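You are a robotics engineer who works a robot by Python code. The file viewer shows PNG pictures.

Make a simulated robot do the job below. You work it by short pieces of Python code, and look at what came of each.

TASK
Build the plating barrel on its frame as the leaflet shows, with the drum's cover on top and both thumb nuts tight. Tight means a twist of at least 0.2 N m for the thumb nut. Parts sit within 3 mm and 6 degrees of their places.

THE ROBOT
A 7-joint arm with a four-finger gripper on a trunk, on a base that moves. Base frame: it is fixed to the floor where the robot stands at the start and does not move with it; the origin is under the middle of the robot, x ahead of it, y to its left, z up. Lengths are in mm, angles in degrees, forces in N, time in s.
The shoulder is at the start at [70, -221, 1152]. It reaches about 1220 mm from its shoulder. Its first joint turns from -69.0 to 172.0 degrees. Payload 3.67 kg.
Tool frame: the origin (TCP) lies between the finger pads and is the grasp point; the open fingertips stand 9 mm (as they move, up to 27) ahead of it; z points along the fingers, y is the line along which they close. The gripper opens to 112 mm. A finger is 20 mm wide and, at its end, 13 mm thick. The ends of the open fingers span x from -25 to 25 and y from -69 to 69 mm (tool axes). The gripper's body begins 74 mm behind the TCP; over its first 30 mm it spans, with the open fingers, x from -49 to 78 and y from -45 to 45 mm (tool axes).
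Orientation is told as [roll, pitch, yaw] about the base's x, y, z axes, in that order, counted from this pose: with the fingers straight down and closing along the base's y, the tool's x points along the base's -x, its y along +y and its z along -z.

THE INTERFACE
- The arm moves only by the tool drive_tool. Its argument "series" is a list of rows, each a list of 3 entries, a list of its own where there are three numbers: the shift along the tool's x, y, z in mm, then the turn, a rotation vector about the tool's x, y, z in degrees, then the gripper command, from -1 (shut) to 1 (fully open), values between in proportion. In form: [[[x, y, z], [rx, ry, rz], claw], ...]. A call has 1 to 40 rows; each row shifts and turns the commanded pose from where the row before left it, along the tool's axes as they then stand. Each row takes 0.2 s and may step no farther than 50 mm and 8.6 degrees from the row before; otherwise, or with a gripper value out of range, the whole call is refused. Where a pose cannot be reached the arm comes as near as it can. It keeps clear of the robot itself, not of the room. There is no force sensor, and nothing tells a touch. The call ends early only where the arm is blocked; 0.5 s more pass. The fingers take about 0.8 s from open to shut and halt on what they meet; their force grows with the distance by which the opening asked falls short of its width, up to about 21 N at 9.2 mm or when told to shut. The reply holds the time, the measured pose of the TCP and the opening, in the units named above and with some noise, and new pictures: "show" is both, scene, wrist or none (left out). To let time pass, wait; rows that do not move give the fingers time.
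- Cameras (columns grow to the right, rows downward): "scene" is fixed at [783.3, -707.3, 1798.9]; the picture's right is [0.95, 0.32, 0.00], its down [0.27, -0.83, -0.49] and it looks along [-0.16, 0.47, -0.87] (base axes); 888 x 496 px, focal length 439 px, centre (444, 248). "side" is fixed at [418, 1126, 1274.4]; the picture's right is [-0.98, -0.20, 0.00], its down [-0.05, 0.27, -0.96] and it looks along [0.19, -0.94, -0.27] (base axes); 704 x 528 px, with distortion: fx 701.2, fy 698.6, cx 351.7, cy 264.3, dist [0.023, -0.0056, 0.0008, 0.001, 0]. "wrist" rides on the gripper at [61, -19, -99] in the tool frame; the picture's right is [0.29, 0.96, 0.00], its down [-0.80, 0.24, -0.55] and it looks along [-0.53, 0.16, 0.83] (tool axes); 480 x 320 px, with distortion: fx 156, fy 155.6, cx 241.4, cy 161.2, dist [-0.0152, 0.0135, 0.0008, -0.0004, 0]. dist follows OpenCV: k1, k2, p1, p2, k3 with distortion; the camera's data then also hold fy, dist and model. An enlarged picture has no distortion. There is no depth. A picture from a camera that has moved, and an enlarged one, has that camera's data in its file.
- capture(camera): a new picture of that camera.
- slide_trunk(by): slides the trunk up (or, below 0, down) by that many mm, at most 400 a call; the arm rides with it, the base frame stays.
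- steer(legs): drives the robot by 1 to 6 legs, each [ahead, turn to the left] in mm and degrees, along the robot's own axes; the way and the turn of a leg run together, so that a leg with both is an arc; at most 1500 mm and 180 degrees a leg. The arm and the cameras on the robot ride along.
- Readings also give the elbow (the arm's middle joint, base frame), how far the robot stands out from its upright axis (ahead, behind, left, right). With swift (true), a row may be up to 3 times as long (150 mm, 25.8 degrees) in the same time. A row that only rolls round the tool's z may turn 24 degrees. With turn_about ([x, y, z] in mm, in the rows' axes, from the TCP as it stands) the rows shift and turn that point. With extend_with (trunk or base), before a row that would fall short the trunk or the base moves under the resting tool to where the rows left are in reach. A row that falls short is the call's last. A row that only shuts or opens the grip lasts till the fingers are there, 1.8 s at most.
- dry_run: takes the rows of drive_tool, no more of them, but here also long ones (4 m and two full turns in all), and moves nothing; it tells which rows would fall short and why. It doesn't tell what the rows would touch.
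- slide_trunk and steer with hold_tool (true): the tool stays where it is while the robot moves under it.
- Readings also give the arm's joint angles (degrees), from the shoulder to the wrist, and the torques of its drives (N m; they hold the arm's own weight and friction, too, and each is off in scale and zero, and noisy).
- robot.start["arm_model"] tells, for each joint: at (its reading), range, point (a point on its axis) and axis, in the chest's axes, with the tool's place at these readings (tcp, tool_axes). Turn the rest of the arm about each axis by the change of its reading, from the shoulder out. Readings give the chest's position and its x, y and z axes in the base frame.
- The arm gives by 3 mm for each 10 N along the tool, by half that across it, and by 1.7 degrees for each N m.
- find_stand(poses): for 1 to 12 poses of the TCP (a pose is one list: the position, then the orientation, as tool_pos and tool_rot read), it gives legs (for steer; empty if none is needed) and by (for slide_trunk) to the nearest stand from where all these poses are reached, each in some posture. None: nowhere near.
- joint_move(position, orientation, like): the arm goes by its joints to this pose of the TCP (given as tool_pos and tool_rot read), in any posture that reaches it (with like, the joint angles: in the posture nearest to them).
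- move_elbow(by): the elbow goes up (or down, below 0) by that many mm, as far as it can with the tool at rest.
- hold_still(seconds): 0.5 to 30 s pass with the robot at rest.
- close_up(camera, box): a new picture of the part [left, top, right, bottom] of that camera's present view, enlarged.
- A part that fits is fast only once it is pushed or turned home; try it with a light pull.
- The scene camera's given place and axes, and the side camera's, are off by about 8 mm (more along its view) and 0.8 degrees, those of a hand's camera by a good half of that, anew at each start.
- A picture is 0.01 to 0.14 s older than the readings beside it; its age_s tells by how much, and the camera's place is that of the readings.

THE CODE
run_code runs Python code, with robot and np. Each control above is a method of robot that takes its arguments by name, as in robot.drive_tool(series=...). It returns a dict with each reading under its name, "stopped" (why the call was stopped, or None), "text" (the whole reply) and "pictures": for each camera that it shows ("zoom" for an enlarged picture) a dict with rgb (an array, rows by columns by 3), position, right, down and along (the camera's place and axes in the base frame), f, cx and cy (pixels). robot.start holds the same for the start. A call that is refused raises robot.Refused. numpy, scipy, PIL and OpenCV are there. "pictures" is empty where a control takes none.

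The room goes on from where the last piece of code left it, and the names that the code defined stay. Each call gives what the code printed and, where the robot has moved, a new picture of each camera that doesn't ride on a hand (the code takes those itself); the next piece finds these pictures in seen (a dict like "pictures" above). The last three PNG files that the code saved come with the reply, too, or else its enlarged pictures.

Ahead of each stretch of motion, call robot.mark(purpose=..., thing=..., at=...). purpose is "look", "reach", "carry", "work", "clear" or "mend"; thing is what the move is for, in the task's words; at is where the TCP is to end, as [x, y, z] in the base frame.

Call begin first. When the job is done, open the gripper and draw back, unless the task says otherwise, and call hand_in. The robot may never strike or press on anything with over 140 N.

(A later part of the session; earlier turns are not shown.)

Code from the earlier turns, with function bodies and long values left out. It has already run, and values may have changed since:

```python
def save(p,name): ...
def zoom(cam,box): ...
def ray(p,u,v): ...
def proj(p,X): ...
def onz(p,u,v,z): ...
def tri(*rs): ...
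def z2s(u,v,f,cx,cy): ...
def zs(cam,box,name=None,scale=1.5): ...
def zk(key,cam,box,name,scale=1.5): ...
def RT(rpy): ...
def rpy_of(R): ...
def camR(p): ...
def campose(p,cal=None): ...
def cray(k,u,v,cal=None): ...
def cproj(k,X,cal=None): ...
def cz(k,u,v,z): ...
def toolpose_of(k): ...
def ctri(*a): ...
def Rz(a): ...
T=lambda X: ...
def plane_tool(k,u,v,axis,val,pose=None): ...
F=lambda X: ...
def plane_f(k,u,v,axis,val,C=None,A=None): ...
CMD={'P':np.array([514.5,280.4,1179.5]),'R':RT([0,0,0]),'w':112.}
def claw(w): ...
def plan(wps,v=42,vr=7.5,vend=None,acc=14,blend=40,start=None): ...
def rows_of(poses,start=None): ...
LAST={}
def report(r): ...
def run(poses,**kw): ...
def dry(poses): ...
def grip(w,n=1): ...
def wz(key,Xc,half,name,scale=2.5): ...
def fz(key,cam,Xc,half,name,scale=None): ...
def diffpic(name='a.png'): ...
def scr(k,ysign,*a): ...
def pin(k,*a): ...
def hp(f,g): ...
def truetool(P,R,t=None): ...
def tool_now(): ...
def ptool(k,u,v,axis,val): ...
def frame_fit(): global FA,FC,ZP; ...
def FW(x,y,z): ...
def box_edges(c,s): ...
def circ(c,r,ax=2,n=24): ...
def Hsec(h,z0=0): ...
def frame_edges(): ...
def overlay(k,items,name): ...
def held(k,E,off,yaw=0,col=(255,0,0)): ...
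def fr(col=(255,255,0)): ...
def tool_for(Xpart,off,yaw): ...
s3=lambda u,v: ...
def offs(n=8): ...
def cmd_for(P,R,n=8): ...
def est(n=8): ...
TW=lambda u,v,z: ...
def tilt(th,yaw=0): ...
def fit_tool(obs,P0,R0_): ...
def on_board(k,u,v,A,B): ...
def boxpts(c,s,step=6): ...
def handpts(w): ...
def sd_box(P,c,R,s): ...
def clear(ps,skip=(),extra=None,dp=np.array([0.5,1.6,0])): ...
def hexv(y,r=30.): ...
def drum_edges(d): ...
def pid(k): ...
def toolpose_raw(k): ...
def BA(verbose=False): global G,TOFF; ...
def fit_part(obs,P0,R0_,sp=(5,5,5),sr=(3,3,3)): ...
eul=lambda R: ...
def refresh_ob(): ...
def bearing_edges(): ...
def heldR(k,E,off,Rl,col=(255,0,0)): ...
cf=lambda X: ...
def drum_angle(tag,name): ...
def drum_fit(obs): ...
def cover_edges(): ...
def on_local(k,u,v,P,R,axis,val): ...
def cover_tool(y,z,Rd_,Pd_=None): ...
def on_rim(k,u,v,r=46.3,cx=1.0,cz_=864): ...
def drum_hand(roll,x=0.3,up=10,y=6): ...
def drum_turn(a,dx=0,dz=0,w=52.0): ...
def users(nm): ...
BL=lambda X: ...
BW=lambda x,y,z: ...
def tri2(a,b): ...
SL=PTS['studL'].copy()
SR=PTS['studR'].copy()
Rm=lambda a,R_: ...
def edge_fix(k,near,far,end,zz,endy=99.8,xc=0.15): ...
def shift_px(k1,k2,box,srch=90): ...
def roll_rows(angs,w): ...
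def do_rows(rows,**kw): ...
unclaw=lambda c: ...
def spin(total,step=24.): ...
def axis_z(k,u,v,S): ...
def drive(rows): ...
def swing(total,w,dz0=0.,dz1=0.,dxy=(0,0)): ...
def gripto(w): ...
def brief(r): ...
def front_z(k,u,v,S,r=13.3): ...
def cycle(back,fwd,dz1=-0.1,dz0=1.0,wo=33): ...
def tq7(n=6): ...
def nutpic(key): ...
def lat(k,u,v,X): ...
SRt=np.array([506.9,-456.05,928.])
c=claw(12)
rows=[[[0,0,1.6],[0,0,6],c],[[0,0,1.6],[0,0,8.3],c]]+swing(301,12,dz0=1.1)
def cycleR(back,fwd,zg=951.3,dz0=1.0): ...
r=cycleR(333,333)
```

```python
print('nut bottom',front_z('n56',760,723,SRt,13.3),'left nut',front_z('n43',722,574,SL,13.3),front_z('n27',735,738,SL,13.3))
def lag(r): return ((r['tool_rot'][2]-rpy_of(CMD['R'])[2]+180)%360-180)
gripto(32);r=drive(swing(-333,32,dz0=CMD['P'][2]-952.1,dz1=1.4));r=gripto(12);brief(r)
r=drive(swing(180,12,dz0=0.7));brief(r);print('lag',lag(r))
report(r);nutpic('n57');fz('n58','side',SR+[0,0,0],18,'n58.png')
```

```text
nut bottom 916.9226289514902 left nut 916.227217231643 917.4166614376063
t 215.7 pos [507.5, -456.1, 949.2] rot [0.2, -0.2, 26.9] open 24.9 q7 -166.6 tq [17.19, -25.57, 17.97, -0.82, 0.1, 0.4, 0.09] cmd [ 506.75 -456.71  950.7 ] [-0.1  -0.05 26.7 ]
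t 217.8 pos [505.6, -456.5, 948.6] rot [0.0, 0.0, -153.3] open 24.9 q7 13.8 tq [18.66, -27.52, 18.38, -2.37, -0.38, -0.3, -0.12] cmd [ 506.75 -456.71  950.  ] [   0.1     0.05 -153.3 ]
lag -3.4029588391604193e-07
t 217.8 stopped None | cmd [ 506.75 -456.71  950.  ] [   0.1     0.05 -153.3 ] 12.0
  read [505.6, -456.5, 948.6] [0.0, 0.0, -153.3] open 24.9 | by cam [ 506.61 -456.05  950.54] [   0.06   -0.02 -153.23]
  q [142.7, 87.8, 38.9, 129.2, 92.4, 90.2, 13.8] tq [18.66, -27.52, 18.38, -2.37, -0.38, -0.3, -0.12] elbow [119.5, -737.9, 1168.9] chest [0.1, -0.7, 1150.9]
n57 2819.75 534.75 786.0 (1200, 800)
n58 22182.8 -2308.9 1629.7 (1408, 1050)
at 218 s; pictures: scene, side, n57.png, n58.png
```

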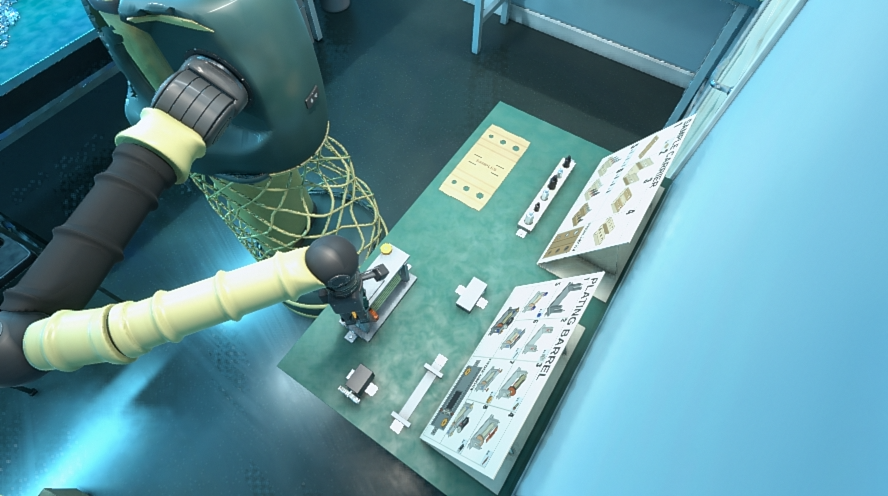

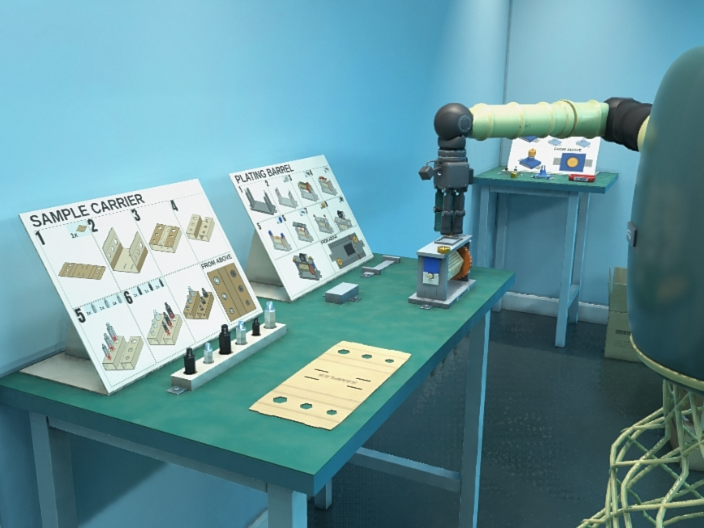

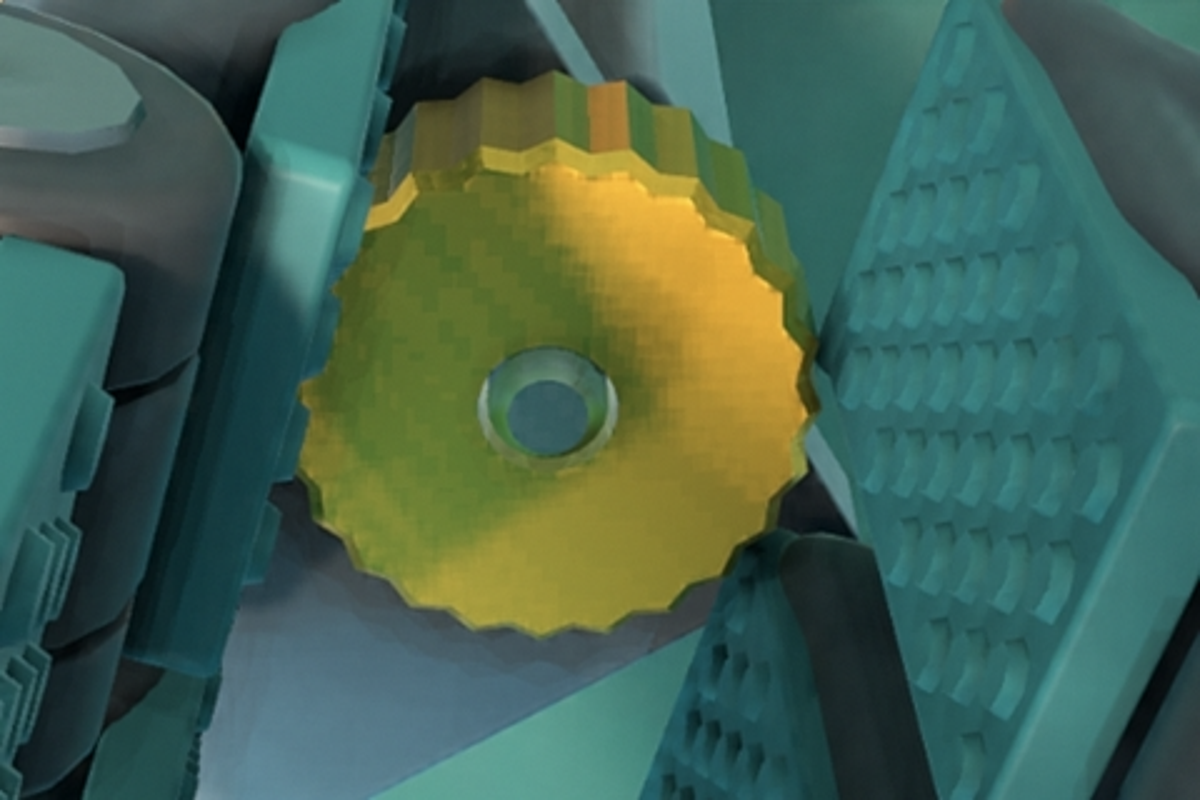

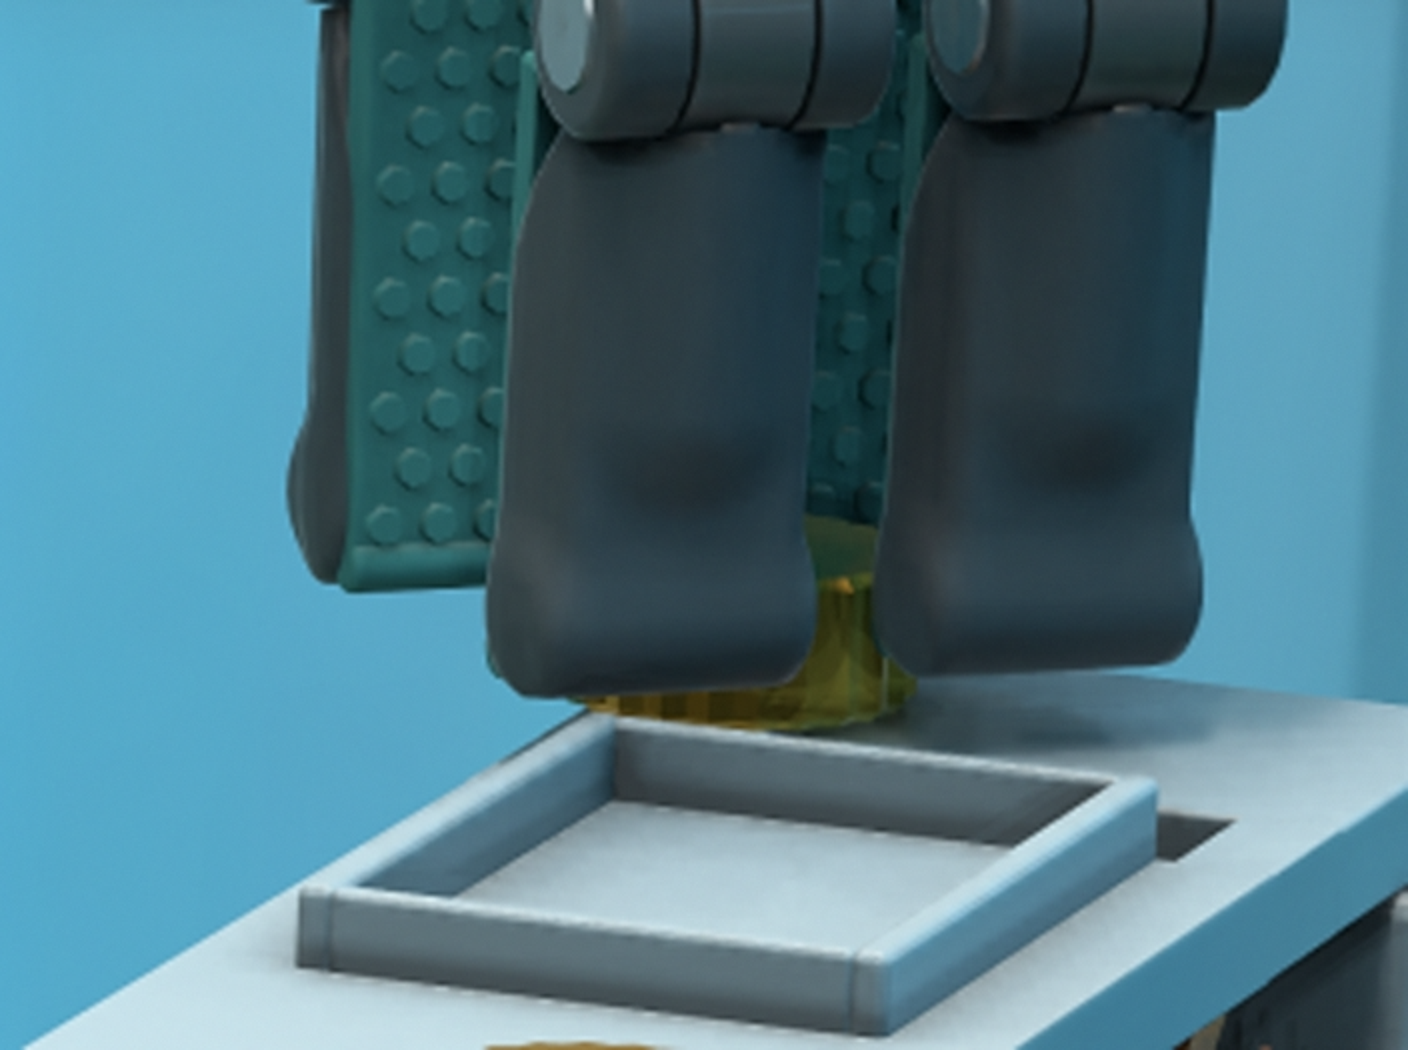

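```python
r=drive(swing(64,12));brief(r);print('lag',round(lag(r),2))
for i in range(4):
    if r['joint torques'][6]>0.3 and lag(r)>0.45: break
    if r['joint angles'][6]>146: break
    r=drive(roll_rows([11,11],12));brief(r);print('lag',round(lag(r),2))
report(r);nutpic('n59');fz('n60','side',SR+[0,0,0],18,'n60.png')
```

```text
t 219.0 pos [505.7, -456.0, 948.4] rot [0.2, 0.0, 143.1] open 24.9 q7 77.6 tq [19.39, -27.17, 18.7, -2.12, -0.61, -0.86, 0.11] cmd [ 506.75 -456.71  950.  ] [ -0.     0.11 142.7 ]
lag 0.4
t 219.8 pos [506.0, -456.4, 948.1] rot [0.1, 0.1, 120.9] open 22.8 q7 99.7 tq [19.72, -28.23, 19.93, -2.37, -0.73, -1.09, 0.07] cmd [ 506.75 -456.71  950.  ] [ -0.04   0.1  120.7 ]
lag 0.2
t 220.6 pos [505.9, -456.4, 948.1] rot [0.2, -0.1, 99.1] open 22.8 q7 121.6 tq [18.67, -27.63, 18.36, -1.48, 0.2, -0.4, 0.18] cmd [ 506.75 -456.71  950.  ] [-0.08  0.08 98.7 ]
lag 0.4
t 221.3 pos [505.9, -456.2, 948.1] rot [0.0, 0.2, 77.4] open 22.8 q7 143.3 tq [19.42, -27.8, 19.3, -1.09, 0.18, -0.24, 0.24] cmd [ 506.75 -456.71  950.  ] [-0.1   0.04 76.7 ]
lag 0.7
t 222.0 pos [505.9, -456.4, 948.1] rot [0.1, 0.0, 55.2] open 23.6 q7 165.3 tq [18.52, -26.92, 18.01, -2.36, -0.34, -0.3, 0.19] cmd [ 506.75 -456.71  950.  ] [-0.11  0.   54.7 ]
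lag 0.5
t 222.0 stopped None | cmd [ 506.75 -456.71  950.  ] [-0.11  0.   54.7 ] 12.0
  read [505.9, -456.4, 948.1] [0.1, 0.0, 55.2] open 23.6 | by cam [ 505.48 -455.29  948.93] [ 0.25  0.05 55.22]
  q [143.5, 87.7, 38.0, 129.1, 92.5, 90.0, 165.3] tq [18.52, -26.92, 18.01, -2.36, -0.34, -0.3, 0.19] elbow [116.4, -738.3, 1169.8] chest [-0.9, -1.7, 1149.3]
n59 2819.75 534.75 786.0 (1200, 800)
n60 22182.8 -2308.9 1629.7 (1408, 1050)
at 222 s; pictures: scene, side, n59.png, n60.png
```

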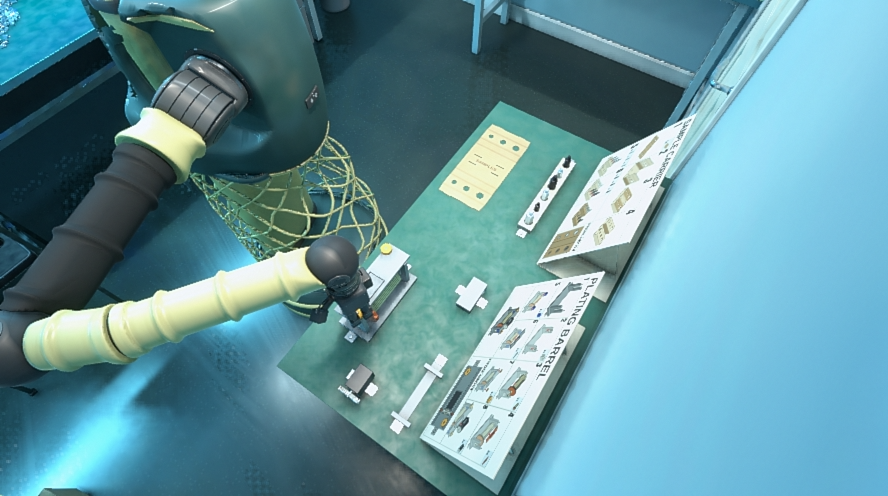

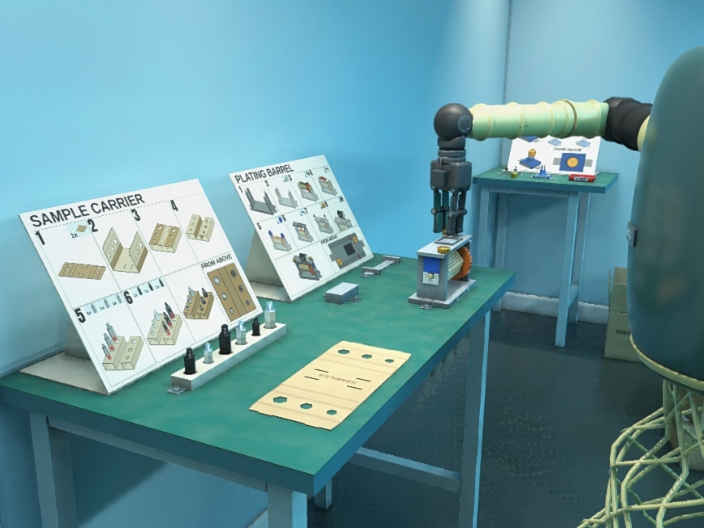

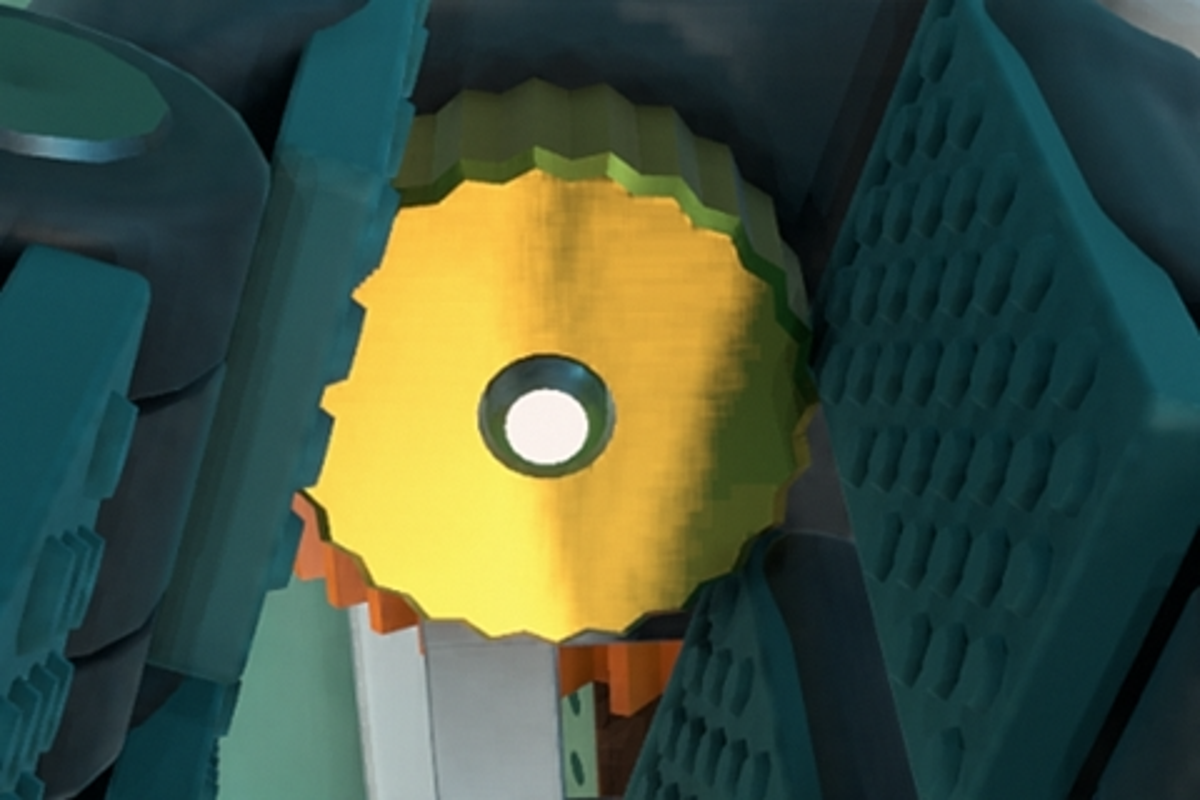

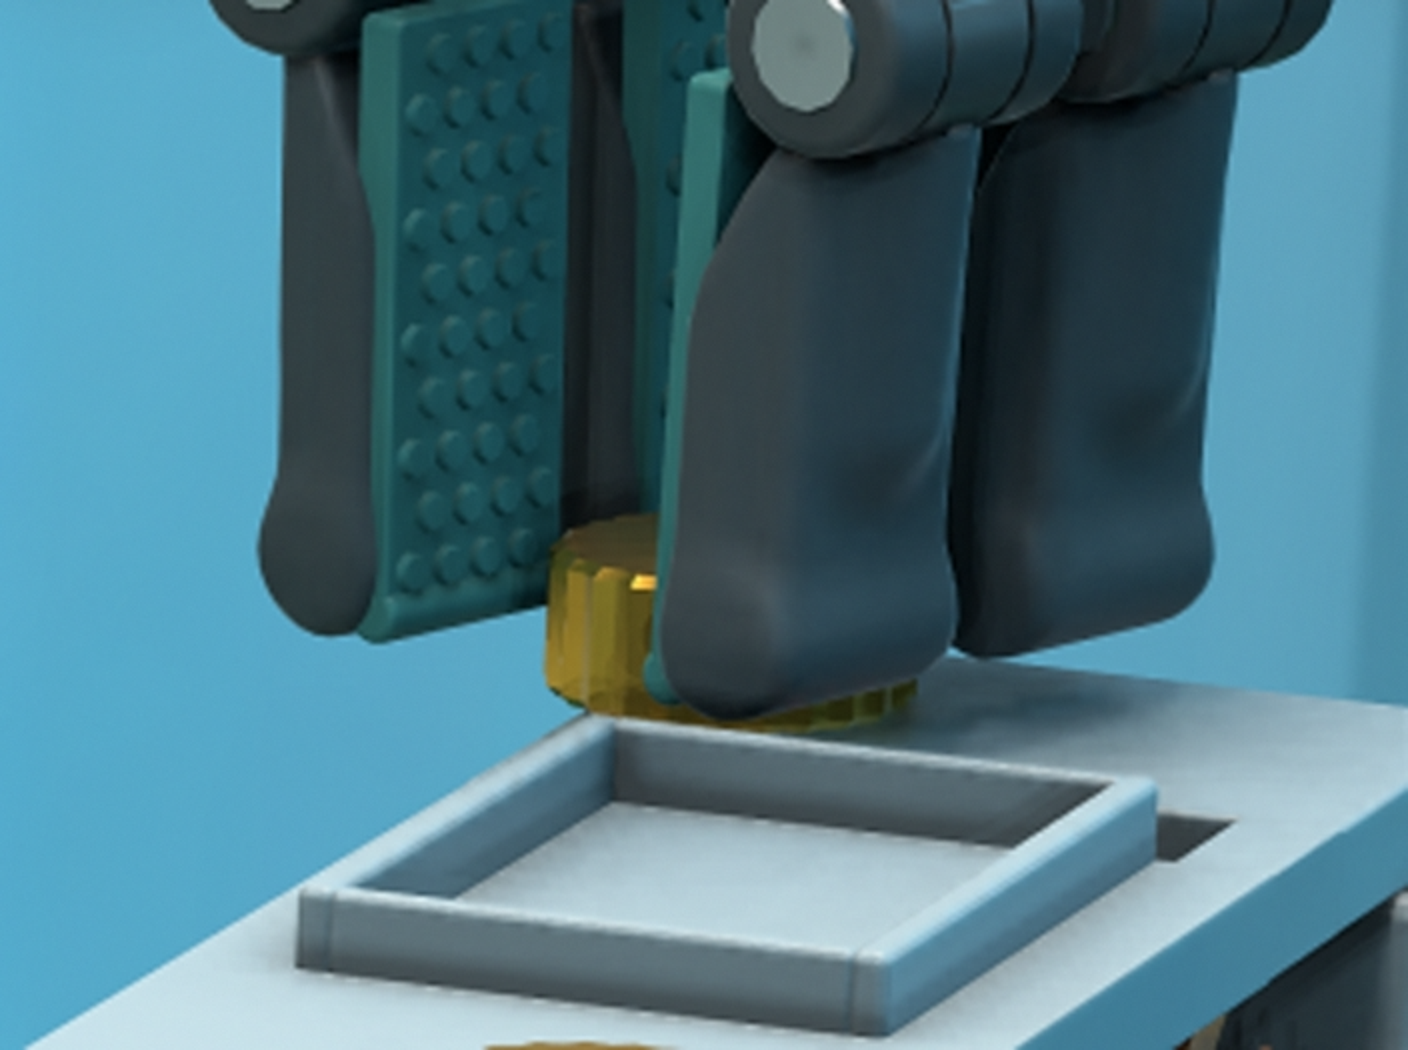

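```python
gripto(31);r=drive(swing(-220,31,dz0=CMD['P'][2]-952.1));brief(r)
r=drive([[[0,0,2.4],[0,0,0],claw(31)],[[0,0,2.4],[0,0,0],claw(31)]]);report(r)
nutpic('n61');fz('n62','side',SR+[0,0,0],18,'n62.png')
```

```text
t 225.4 pos [507.9, -456.4, 950.7] rot [0.4, 0.0, -85.2] open 31.0 q7 -54.3 tq [17.6, -26.95, 17.59, -0.82, 0.22, 0.18, -0.03] cmd [ 506.75 -456.7   952.1 ] [  0.08  -0.07 -85.3 ]
t 226.2 stopped None | cmd [ 506.76 -456.71  947.3 ] [  0.08  -0.07 -85.3 ] 31.0
  read [508.8, -455.7, 946.5] [0.4, 0.0, -85.3] open 31.0 | by cam [ 508.01 -456.14  947.27] [  0.47   0.08 -85.32]
  q [144.0, 87.9, 37.4, 129.2, 92.0, 89.6, -54.2] tq [18.35, -27.67, 17.82, -0.07, 0.3, 0.26, 0.09] elbow [116.5, -739.7, 1167.1] chest [-0.3, -0.6, 1151.9]
n61 2819.75 534.75 786.0 (1200, 800)
n62 22182.8 -2308.9 1629.7 (1408, 1050)
at 226 s; pictures: scene, side, n61.png, n62.png
```

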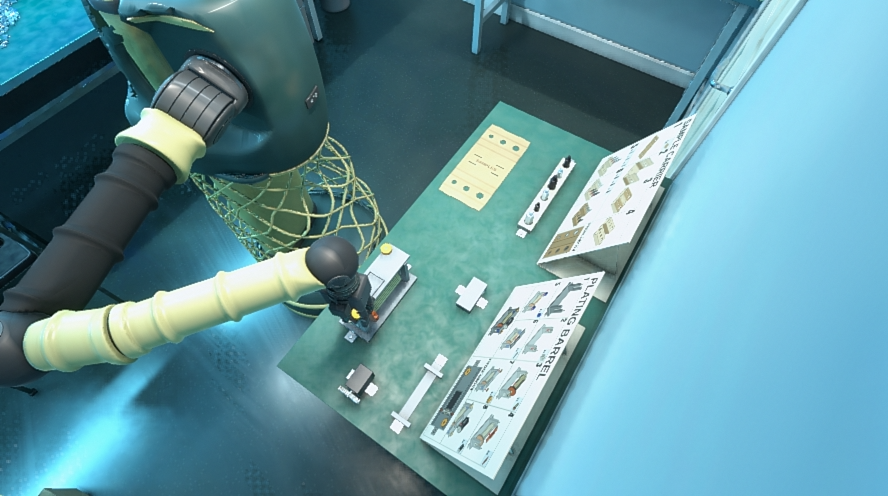

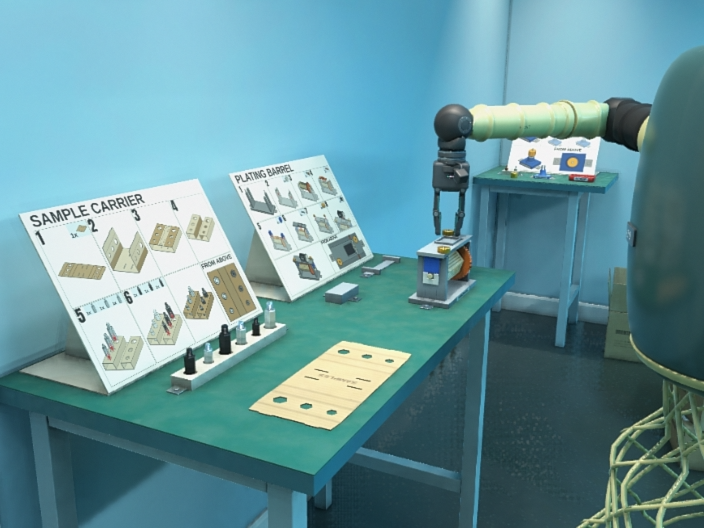

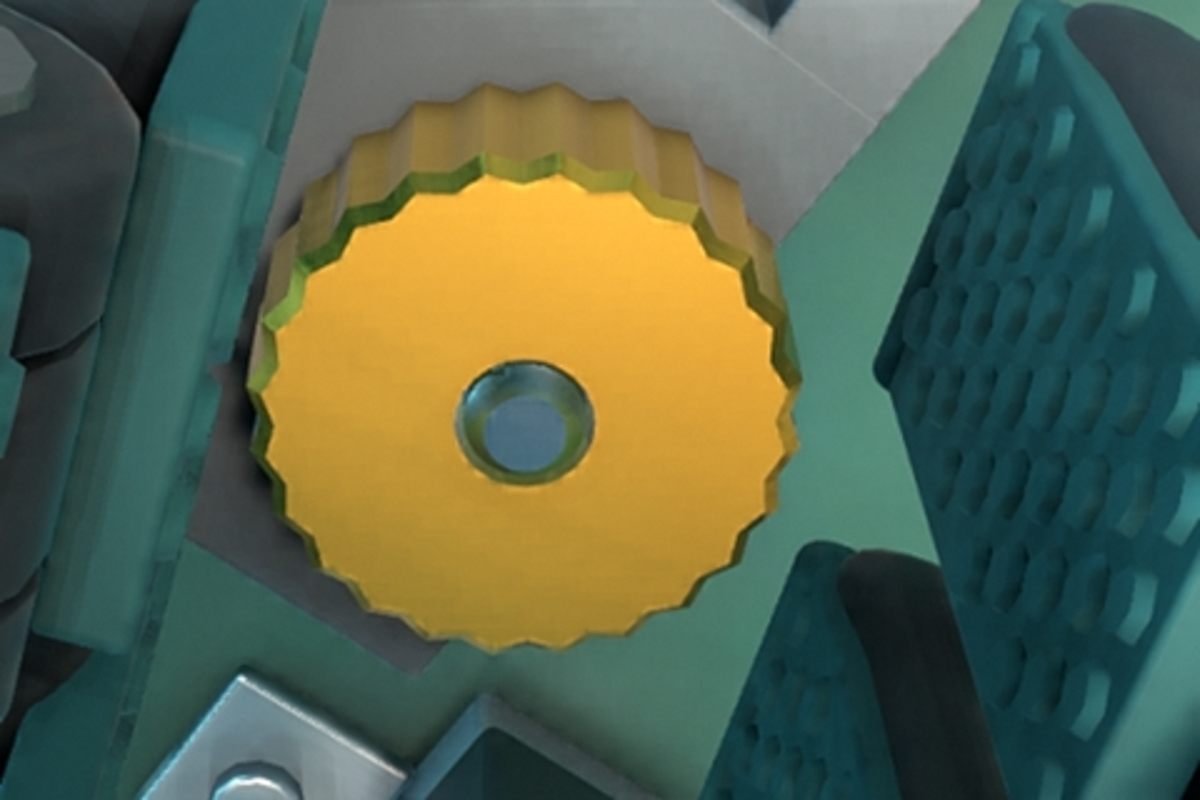

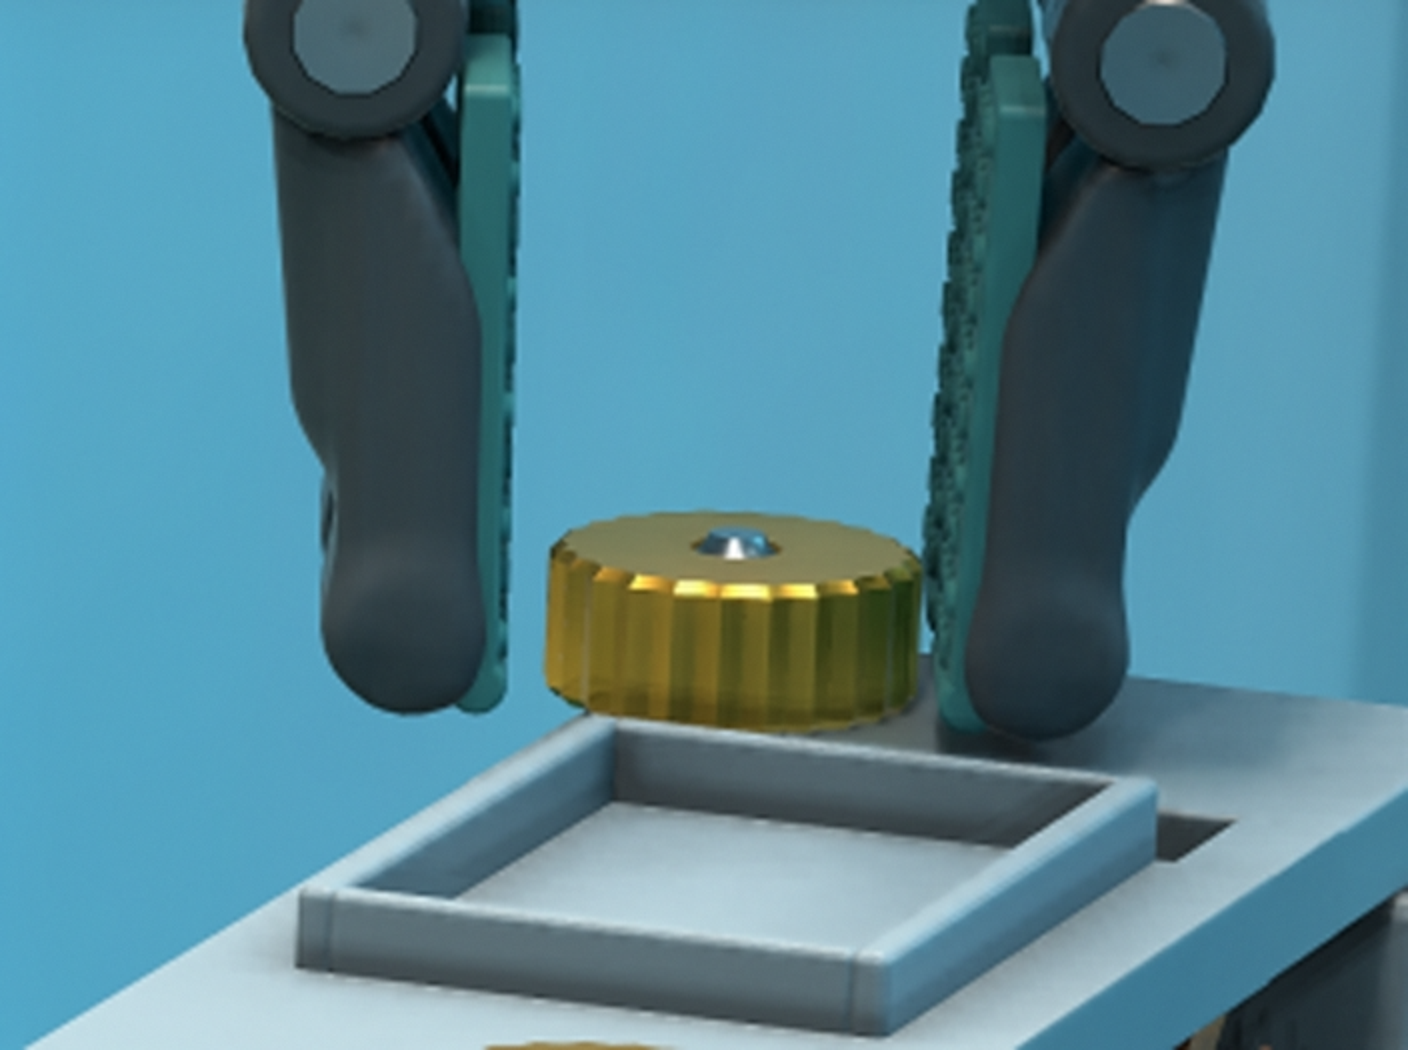

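```python
o_=ptool('n61',526,423,2,20.3);ref=ptool('n38',546,443,2,19.8);print(o_,ref)
dx,dy=o_[0]-ref[0],o_[1]-ref[1]
drive([[[float(dx),float(dy),0],[0,0,0],claw(31)]])
r=gripto(0);brief(r);report(r);nutpic('n63')
def lagc(): return ((rpy_of(LAST['R'])[2]-rpy_of(CMD['R'])[2]+180)%360-180)
print('lag0',round(lag(r),2),round(lagc(),2))
for i in range(2):
    r=drive(roll_rows([5.5,5.5],0));report(r);print('LAG',round(lag(r),2),round(lagc(),2),'TQ',r['joint torques'][6],'open',r['opening'])
    nutpic('n6%d'%(4+i))
```

```text
[ 0.52 -1.3  20.3 ] [ 0.02 -0.15 19.8 ]
t 227.2 pos [506.5, -457.5, 945.5] rot [0.4, 0.0, -85.2] open 23.9 q7 -54.2 tq [16.46, -27.28, 17.04, 0.24, 0.75, 0.65, 0.06] cmd [ 505.56 -456.3   947.3 ] [  0.08  -0.07 -85.3 ]
t 227.2 stopped None | cmd [ 505.56 -456.3   947.3 ] [  0.08  -0.07 -85.3 ] 0.0
  read [506.5, -457.5, 945.5] [0.4, 0.0, -85.2] open 23.9 | by cam [ 507.56 -454.52  946.83] [  0.69   0.19 -85.33]
  q [144.0, 88.2, 37.4, 129.4, 91.8, 89.7, -54.2] tq [16.46, -27.28, 17.04, 0.24, 0.75, 0.65, 0.06] elbow [116.8, -741.8, 1163.5] chest [-0.2, -0.5, 1151.9]
n63 2819.75 534.75 786.0 (1200, 800)
lag0 0.1 -0.03
t 228.0 stopped None | cmd [ 505.56 -456.3   947.3 ] [  0.1   -0.06 -96.3 ] 0.0
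  read [508.0, -456.6, 945.1] [0.2, 0.2, -95.4] open 23.9 | by cam [ 507.31 -456.68  946.66] [  0.41   0.07 -95.47]
  q [144.0, 88.1, 37.3, 129.4, 91.8, 89.8, -44.0] tq [18.36, -27.01, 17.87, -1.23, 0.27, 1.13, 0.33] elbow [117.6, -741.1, 1165.9] chest [-0.0, -0.3, 1151.9]
LAG 0.9 0.83 TQ 0.33 open 23.9
n64 2819.75 534.75 786.0 (1200, 800)
t 228.7 stopped None | cmd [ 505.56 -456.3   947.3 ] [   0.11   -0.04 -107.3 ] 0.0
  read [508.0, -456.6, 945.1] [0.3, 0.1, -106.3] open 23.9 | by cam [ 507.31 -456.08  947.05] [   0.34    0.16 -106.34]
  q [144.0, 88.0, 37.2, 129.4, 91.8, 89.7, -33.1] tq [19.48, -27.22, 17.98, -1.98, -0.01, 0.6, 0.39] elbow [116.0, -737.2, 1165.5] chest [-0.3, -0.3, 1151.9]
LAG 1.0 0.96 TQ 0.39 open 23.9
n65 2819.75 534.75 786.0 (1200, 800)
at 229 s; pictures: scene, side, n63.png, n64.png, n65.png
```

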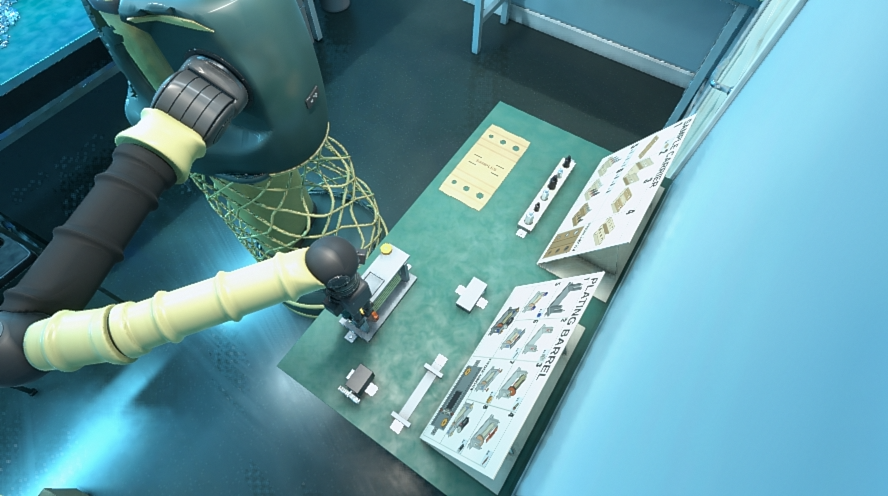

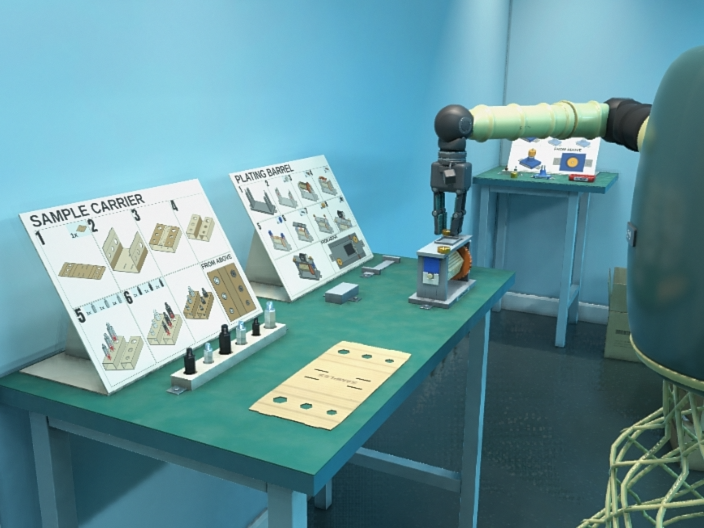

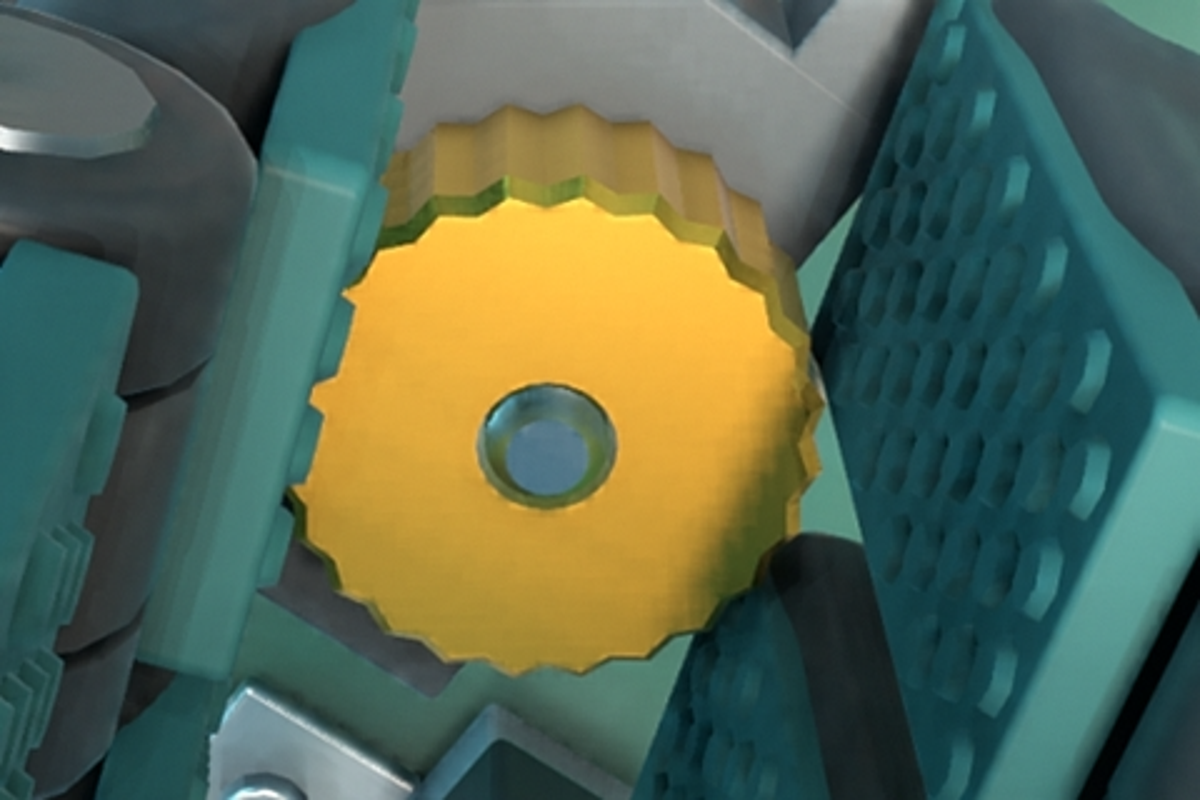

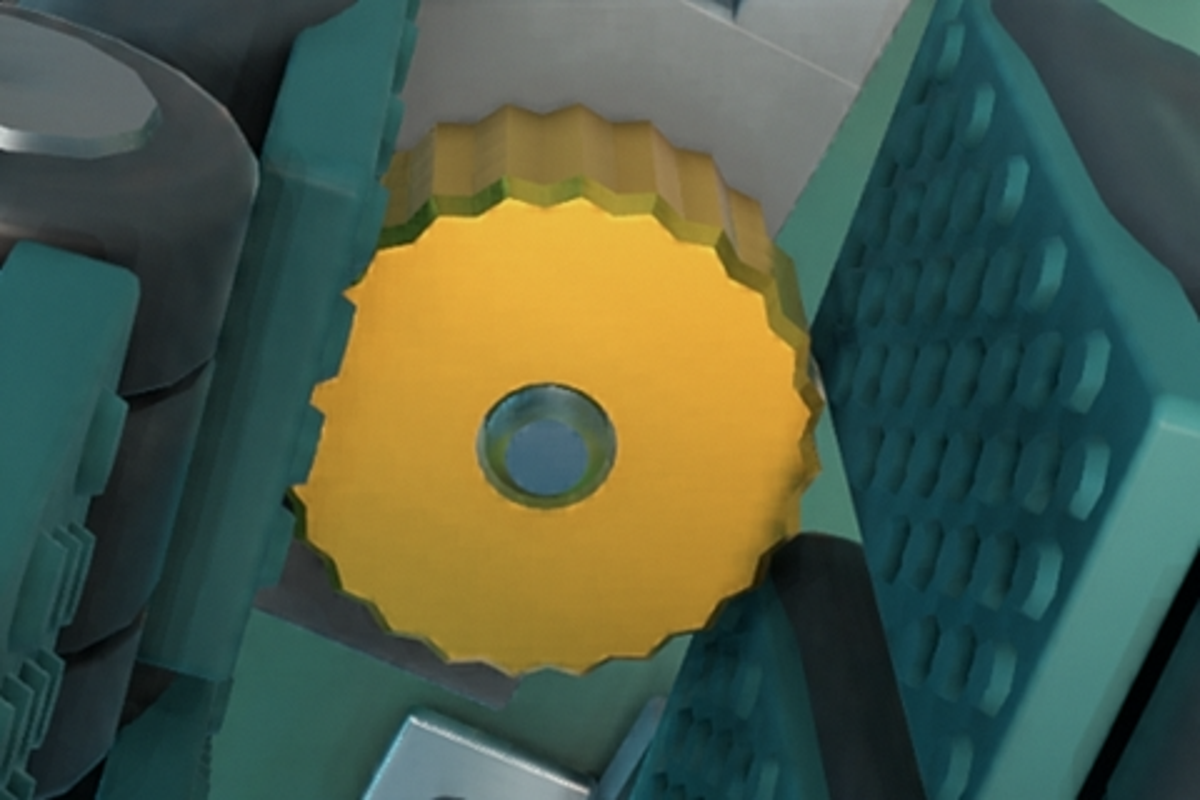

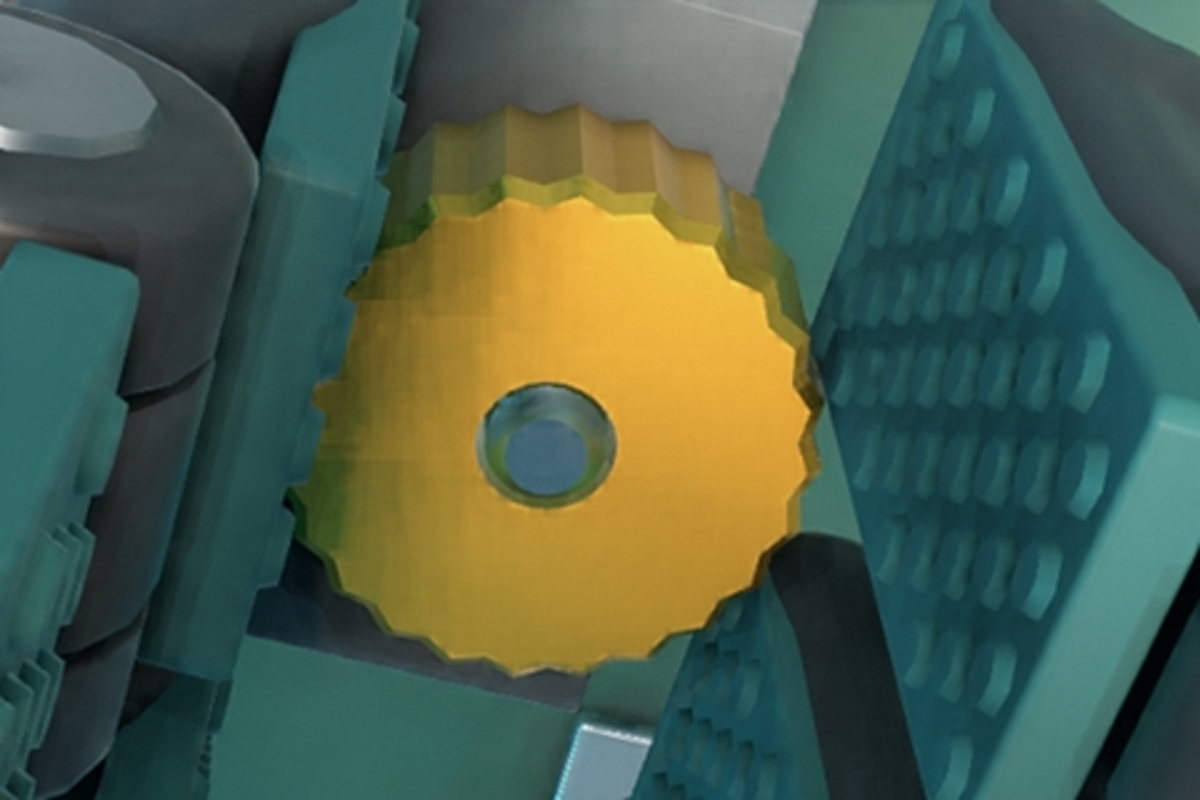

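```python
import inspect
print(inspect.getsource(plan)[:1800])
fz('m1','scene',[546,-575,840],30,'m1.png',1.5)
fz('m2','side',[546,-575,835],40,'m2.png',1.5)
fz('m3','scene',FW(0,-20,916),45,'m3.png',1.5)
import glob;print(sorted(glob.glob('*.png')))
```

```text
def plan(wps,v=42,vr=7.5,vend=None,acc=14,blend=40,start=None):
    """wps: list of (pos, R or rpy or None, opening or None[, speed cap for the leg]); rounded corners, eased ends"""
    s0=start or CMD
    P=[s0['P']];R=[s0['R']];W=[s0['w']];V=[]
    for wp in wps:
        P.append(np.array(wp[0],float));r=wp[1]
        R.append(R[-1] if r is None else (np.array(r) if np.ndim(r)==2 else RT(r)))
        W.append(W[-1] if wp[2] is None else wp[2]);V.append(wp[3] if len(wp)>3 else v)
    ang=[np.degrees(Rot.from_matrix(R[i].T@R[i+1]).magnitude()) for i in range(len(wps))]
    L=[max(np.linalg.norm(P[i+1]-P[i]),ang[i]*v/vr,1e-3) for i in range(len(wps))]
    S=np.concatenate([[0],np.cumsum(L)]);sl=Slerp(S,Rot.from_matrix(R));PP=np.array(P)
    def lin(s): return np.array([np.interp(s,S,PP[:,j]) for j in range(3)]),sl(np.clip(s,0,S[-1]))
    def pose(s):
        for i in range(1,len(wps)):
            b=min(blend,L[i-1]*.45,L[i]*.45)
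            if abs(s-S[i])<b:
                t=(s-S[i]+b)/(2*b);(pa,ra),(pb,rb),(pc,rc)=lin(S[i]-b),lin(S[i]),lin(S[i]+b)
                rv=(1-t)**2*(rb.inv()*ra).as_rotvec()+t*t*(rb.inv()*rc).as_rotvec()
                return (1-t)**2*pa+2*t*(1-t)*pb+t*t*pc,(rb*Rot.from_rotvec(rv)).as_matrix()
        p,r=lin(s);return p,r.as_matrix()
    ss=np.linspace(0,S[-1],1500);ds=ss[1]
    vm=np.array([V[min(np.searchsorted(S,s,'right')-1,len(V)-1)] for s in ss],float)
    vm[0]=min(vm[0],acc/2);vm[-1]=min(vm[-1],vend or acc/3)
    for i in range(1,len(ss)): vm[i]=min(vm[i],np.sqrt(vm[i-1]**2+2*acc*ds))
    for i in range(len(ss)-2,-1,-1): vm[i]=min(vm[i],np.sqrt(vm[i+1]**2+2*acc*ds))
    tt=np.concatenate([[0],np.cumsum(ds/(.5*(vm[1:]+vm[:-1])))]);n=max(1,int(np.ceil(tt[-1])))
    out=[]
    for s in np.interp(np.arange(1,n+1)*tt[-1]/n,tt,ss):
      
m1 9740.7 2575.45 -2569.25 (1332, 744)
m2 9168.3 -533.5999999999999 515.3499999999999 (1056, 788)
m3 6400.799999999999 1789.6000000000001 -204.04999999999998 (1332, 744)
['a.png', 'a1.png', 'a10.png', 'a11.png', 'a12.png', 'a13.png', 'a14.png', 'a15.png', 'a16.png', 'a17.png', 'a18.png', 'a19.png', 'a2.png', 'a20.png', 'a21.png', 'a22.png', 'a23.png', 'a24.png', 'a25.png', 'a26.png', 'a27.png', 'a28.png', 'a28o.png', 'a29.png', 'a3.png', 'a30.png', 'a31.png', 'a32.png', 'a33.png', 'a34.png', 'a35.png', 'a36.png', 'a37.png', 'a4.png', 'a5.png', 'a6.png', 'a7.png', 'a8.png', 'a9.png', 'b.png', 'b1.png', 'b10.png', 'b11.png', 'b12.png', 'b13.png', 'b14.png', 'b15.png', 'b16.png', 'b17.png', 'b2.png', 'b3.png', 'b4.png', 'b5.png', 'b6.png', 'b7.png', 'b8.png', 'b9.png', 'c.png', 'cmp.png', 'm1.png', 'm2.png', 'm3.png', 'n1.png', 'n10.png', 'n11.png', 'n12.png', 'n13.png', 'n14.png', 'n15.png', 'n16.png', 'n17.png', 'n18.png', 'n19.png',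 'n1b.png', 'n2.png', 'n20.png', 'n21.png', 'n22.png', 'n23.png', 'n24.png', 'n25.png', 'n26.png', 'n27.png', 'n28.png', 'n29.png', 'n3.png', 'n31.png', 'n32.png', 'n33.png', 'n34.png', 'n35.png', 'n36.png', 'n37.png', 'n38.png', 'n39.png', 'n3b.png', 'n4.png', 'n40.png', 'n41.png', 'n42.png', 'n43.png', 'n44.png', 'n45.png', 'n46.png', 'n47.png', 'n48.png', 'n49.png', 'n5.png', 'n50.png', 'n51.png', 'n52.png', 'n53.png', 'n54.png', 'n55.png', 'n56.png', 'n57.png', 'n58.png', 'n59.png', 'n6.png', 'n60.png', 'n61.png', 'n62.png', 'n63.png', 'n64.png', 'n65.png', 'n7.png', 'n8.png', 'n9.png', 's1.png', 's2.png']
at 229 s; pictures: m1.png, m2.png, m3.png
```

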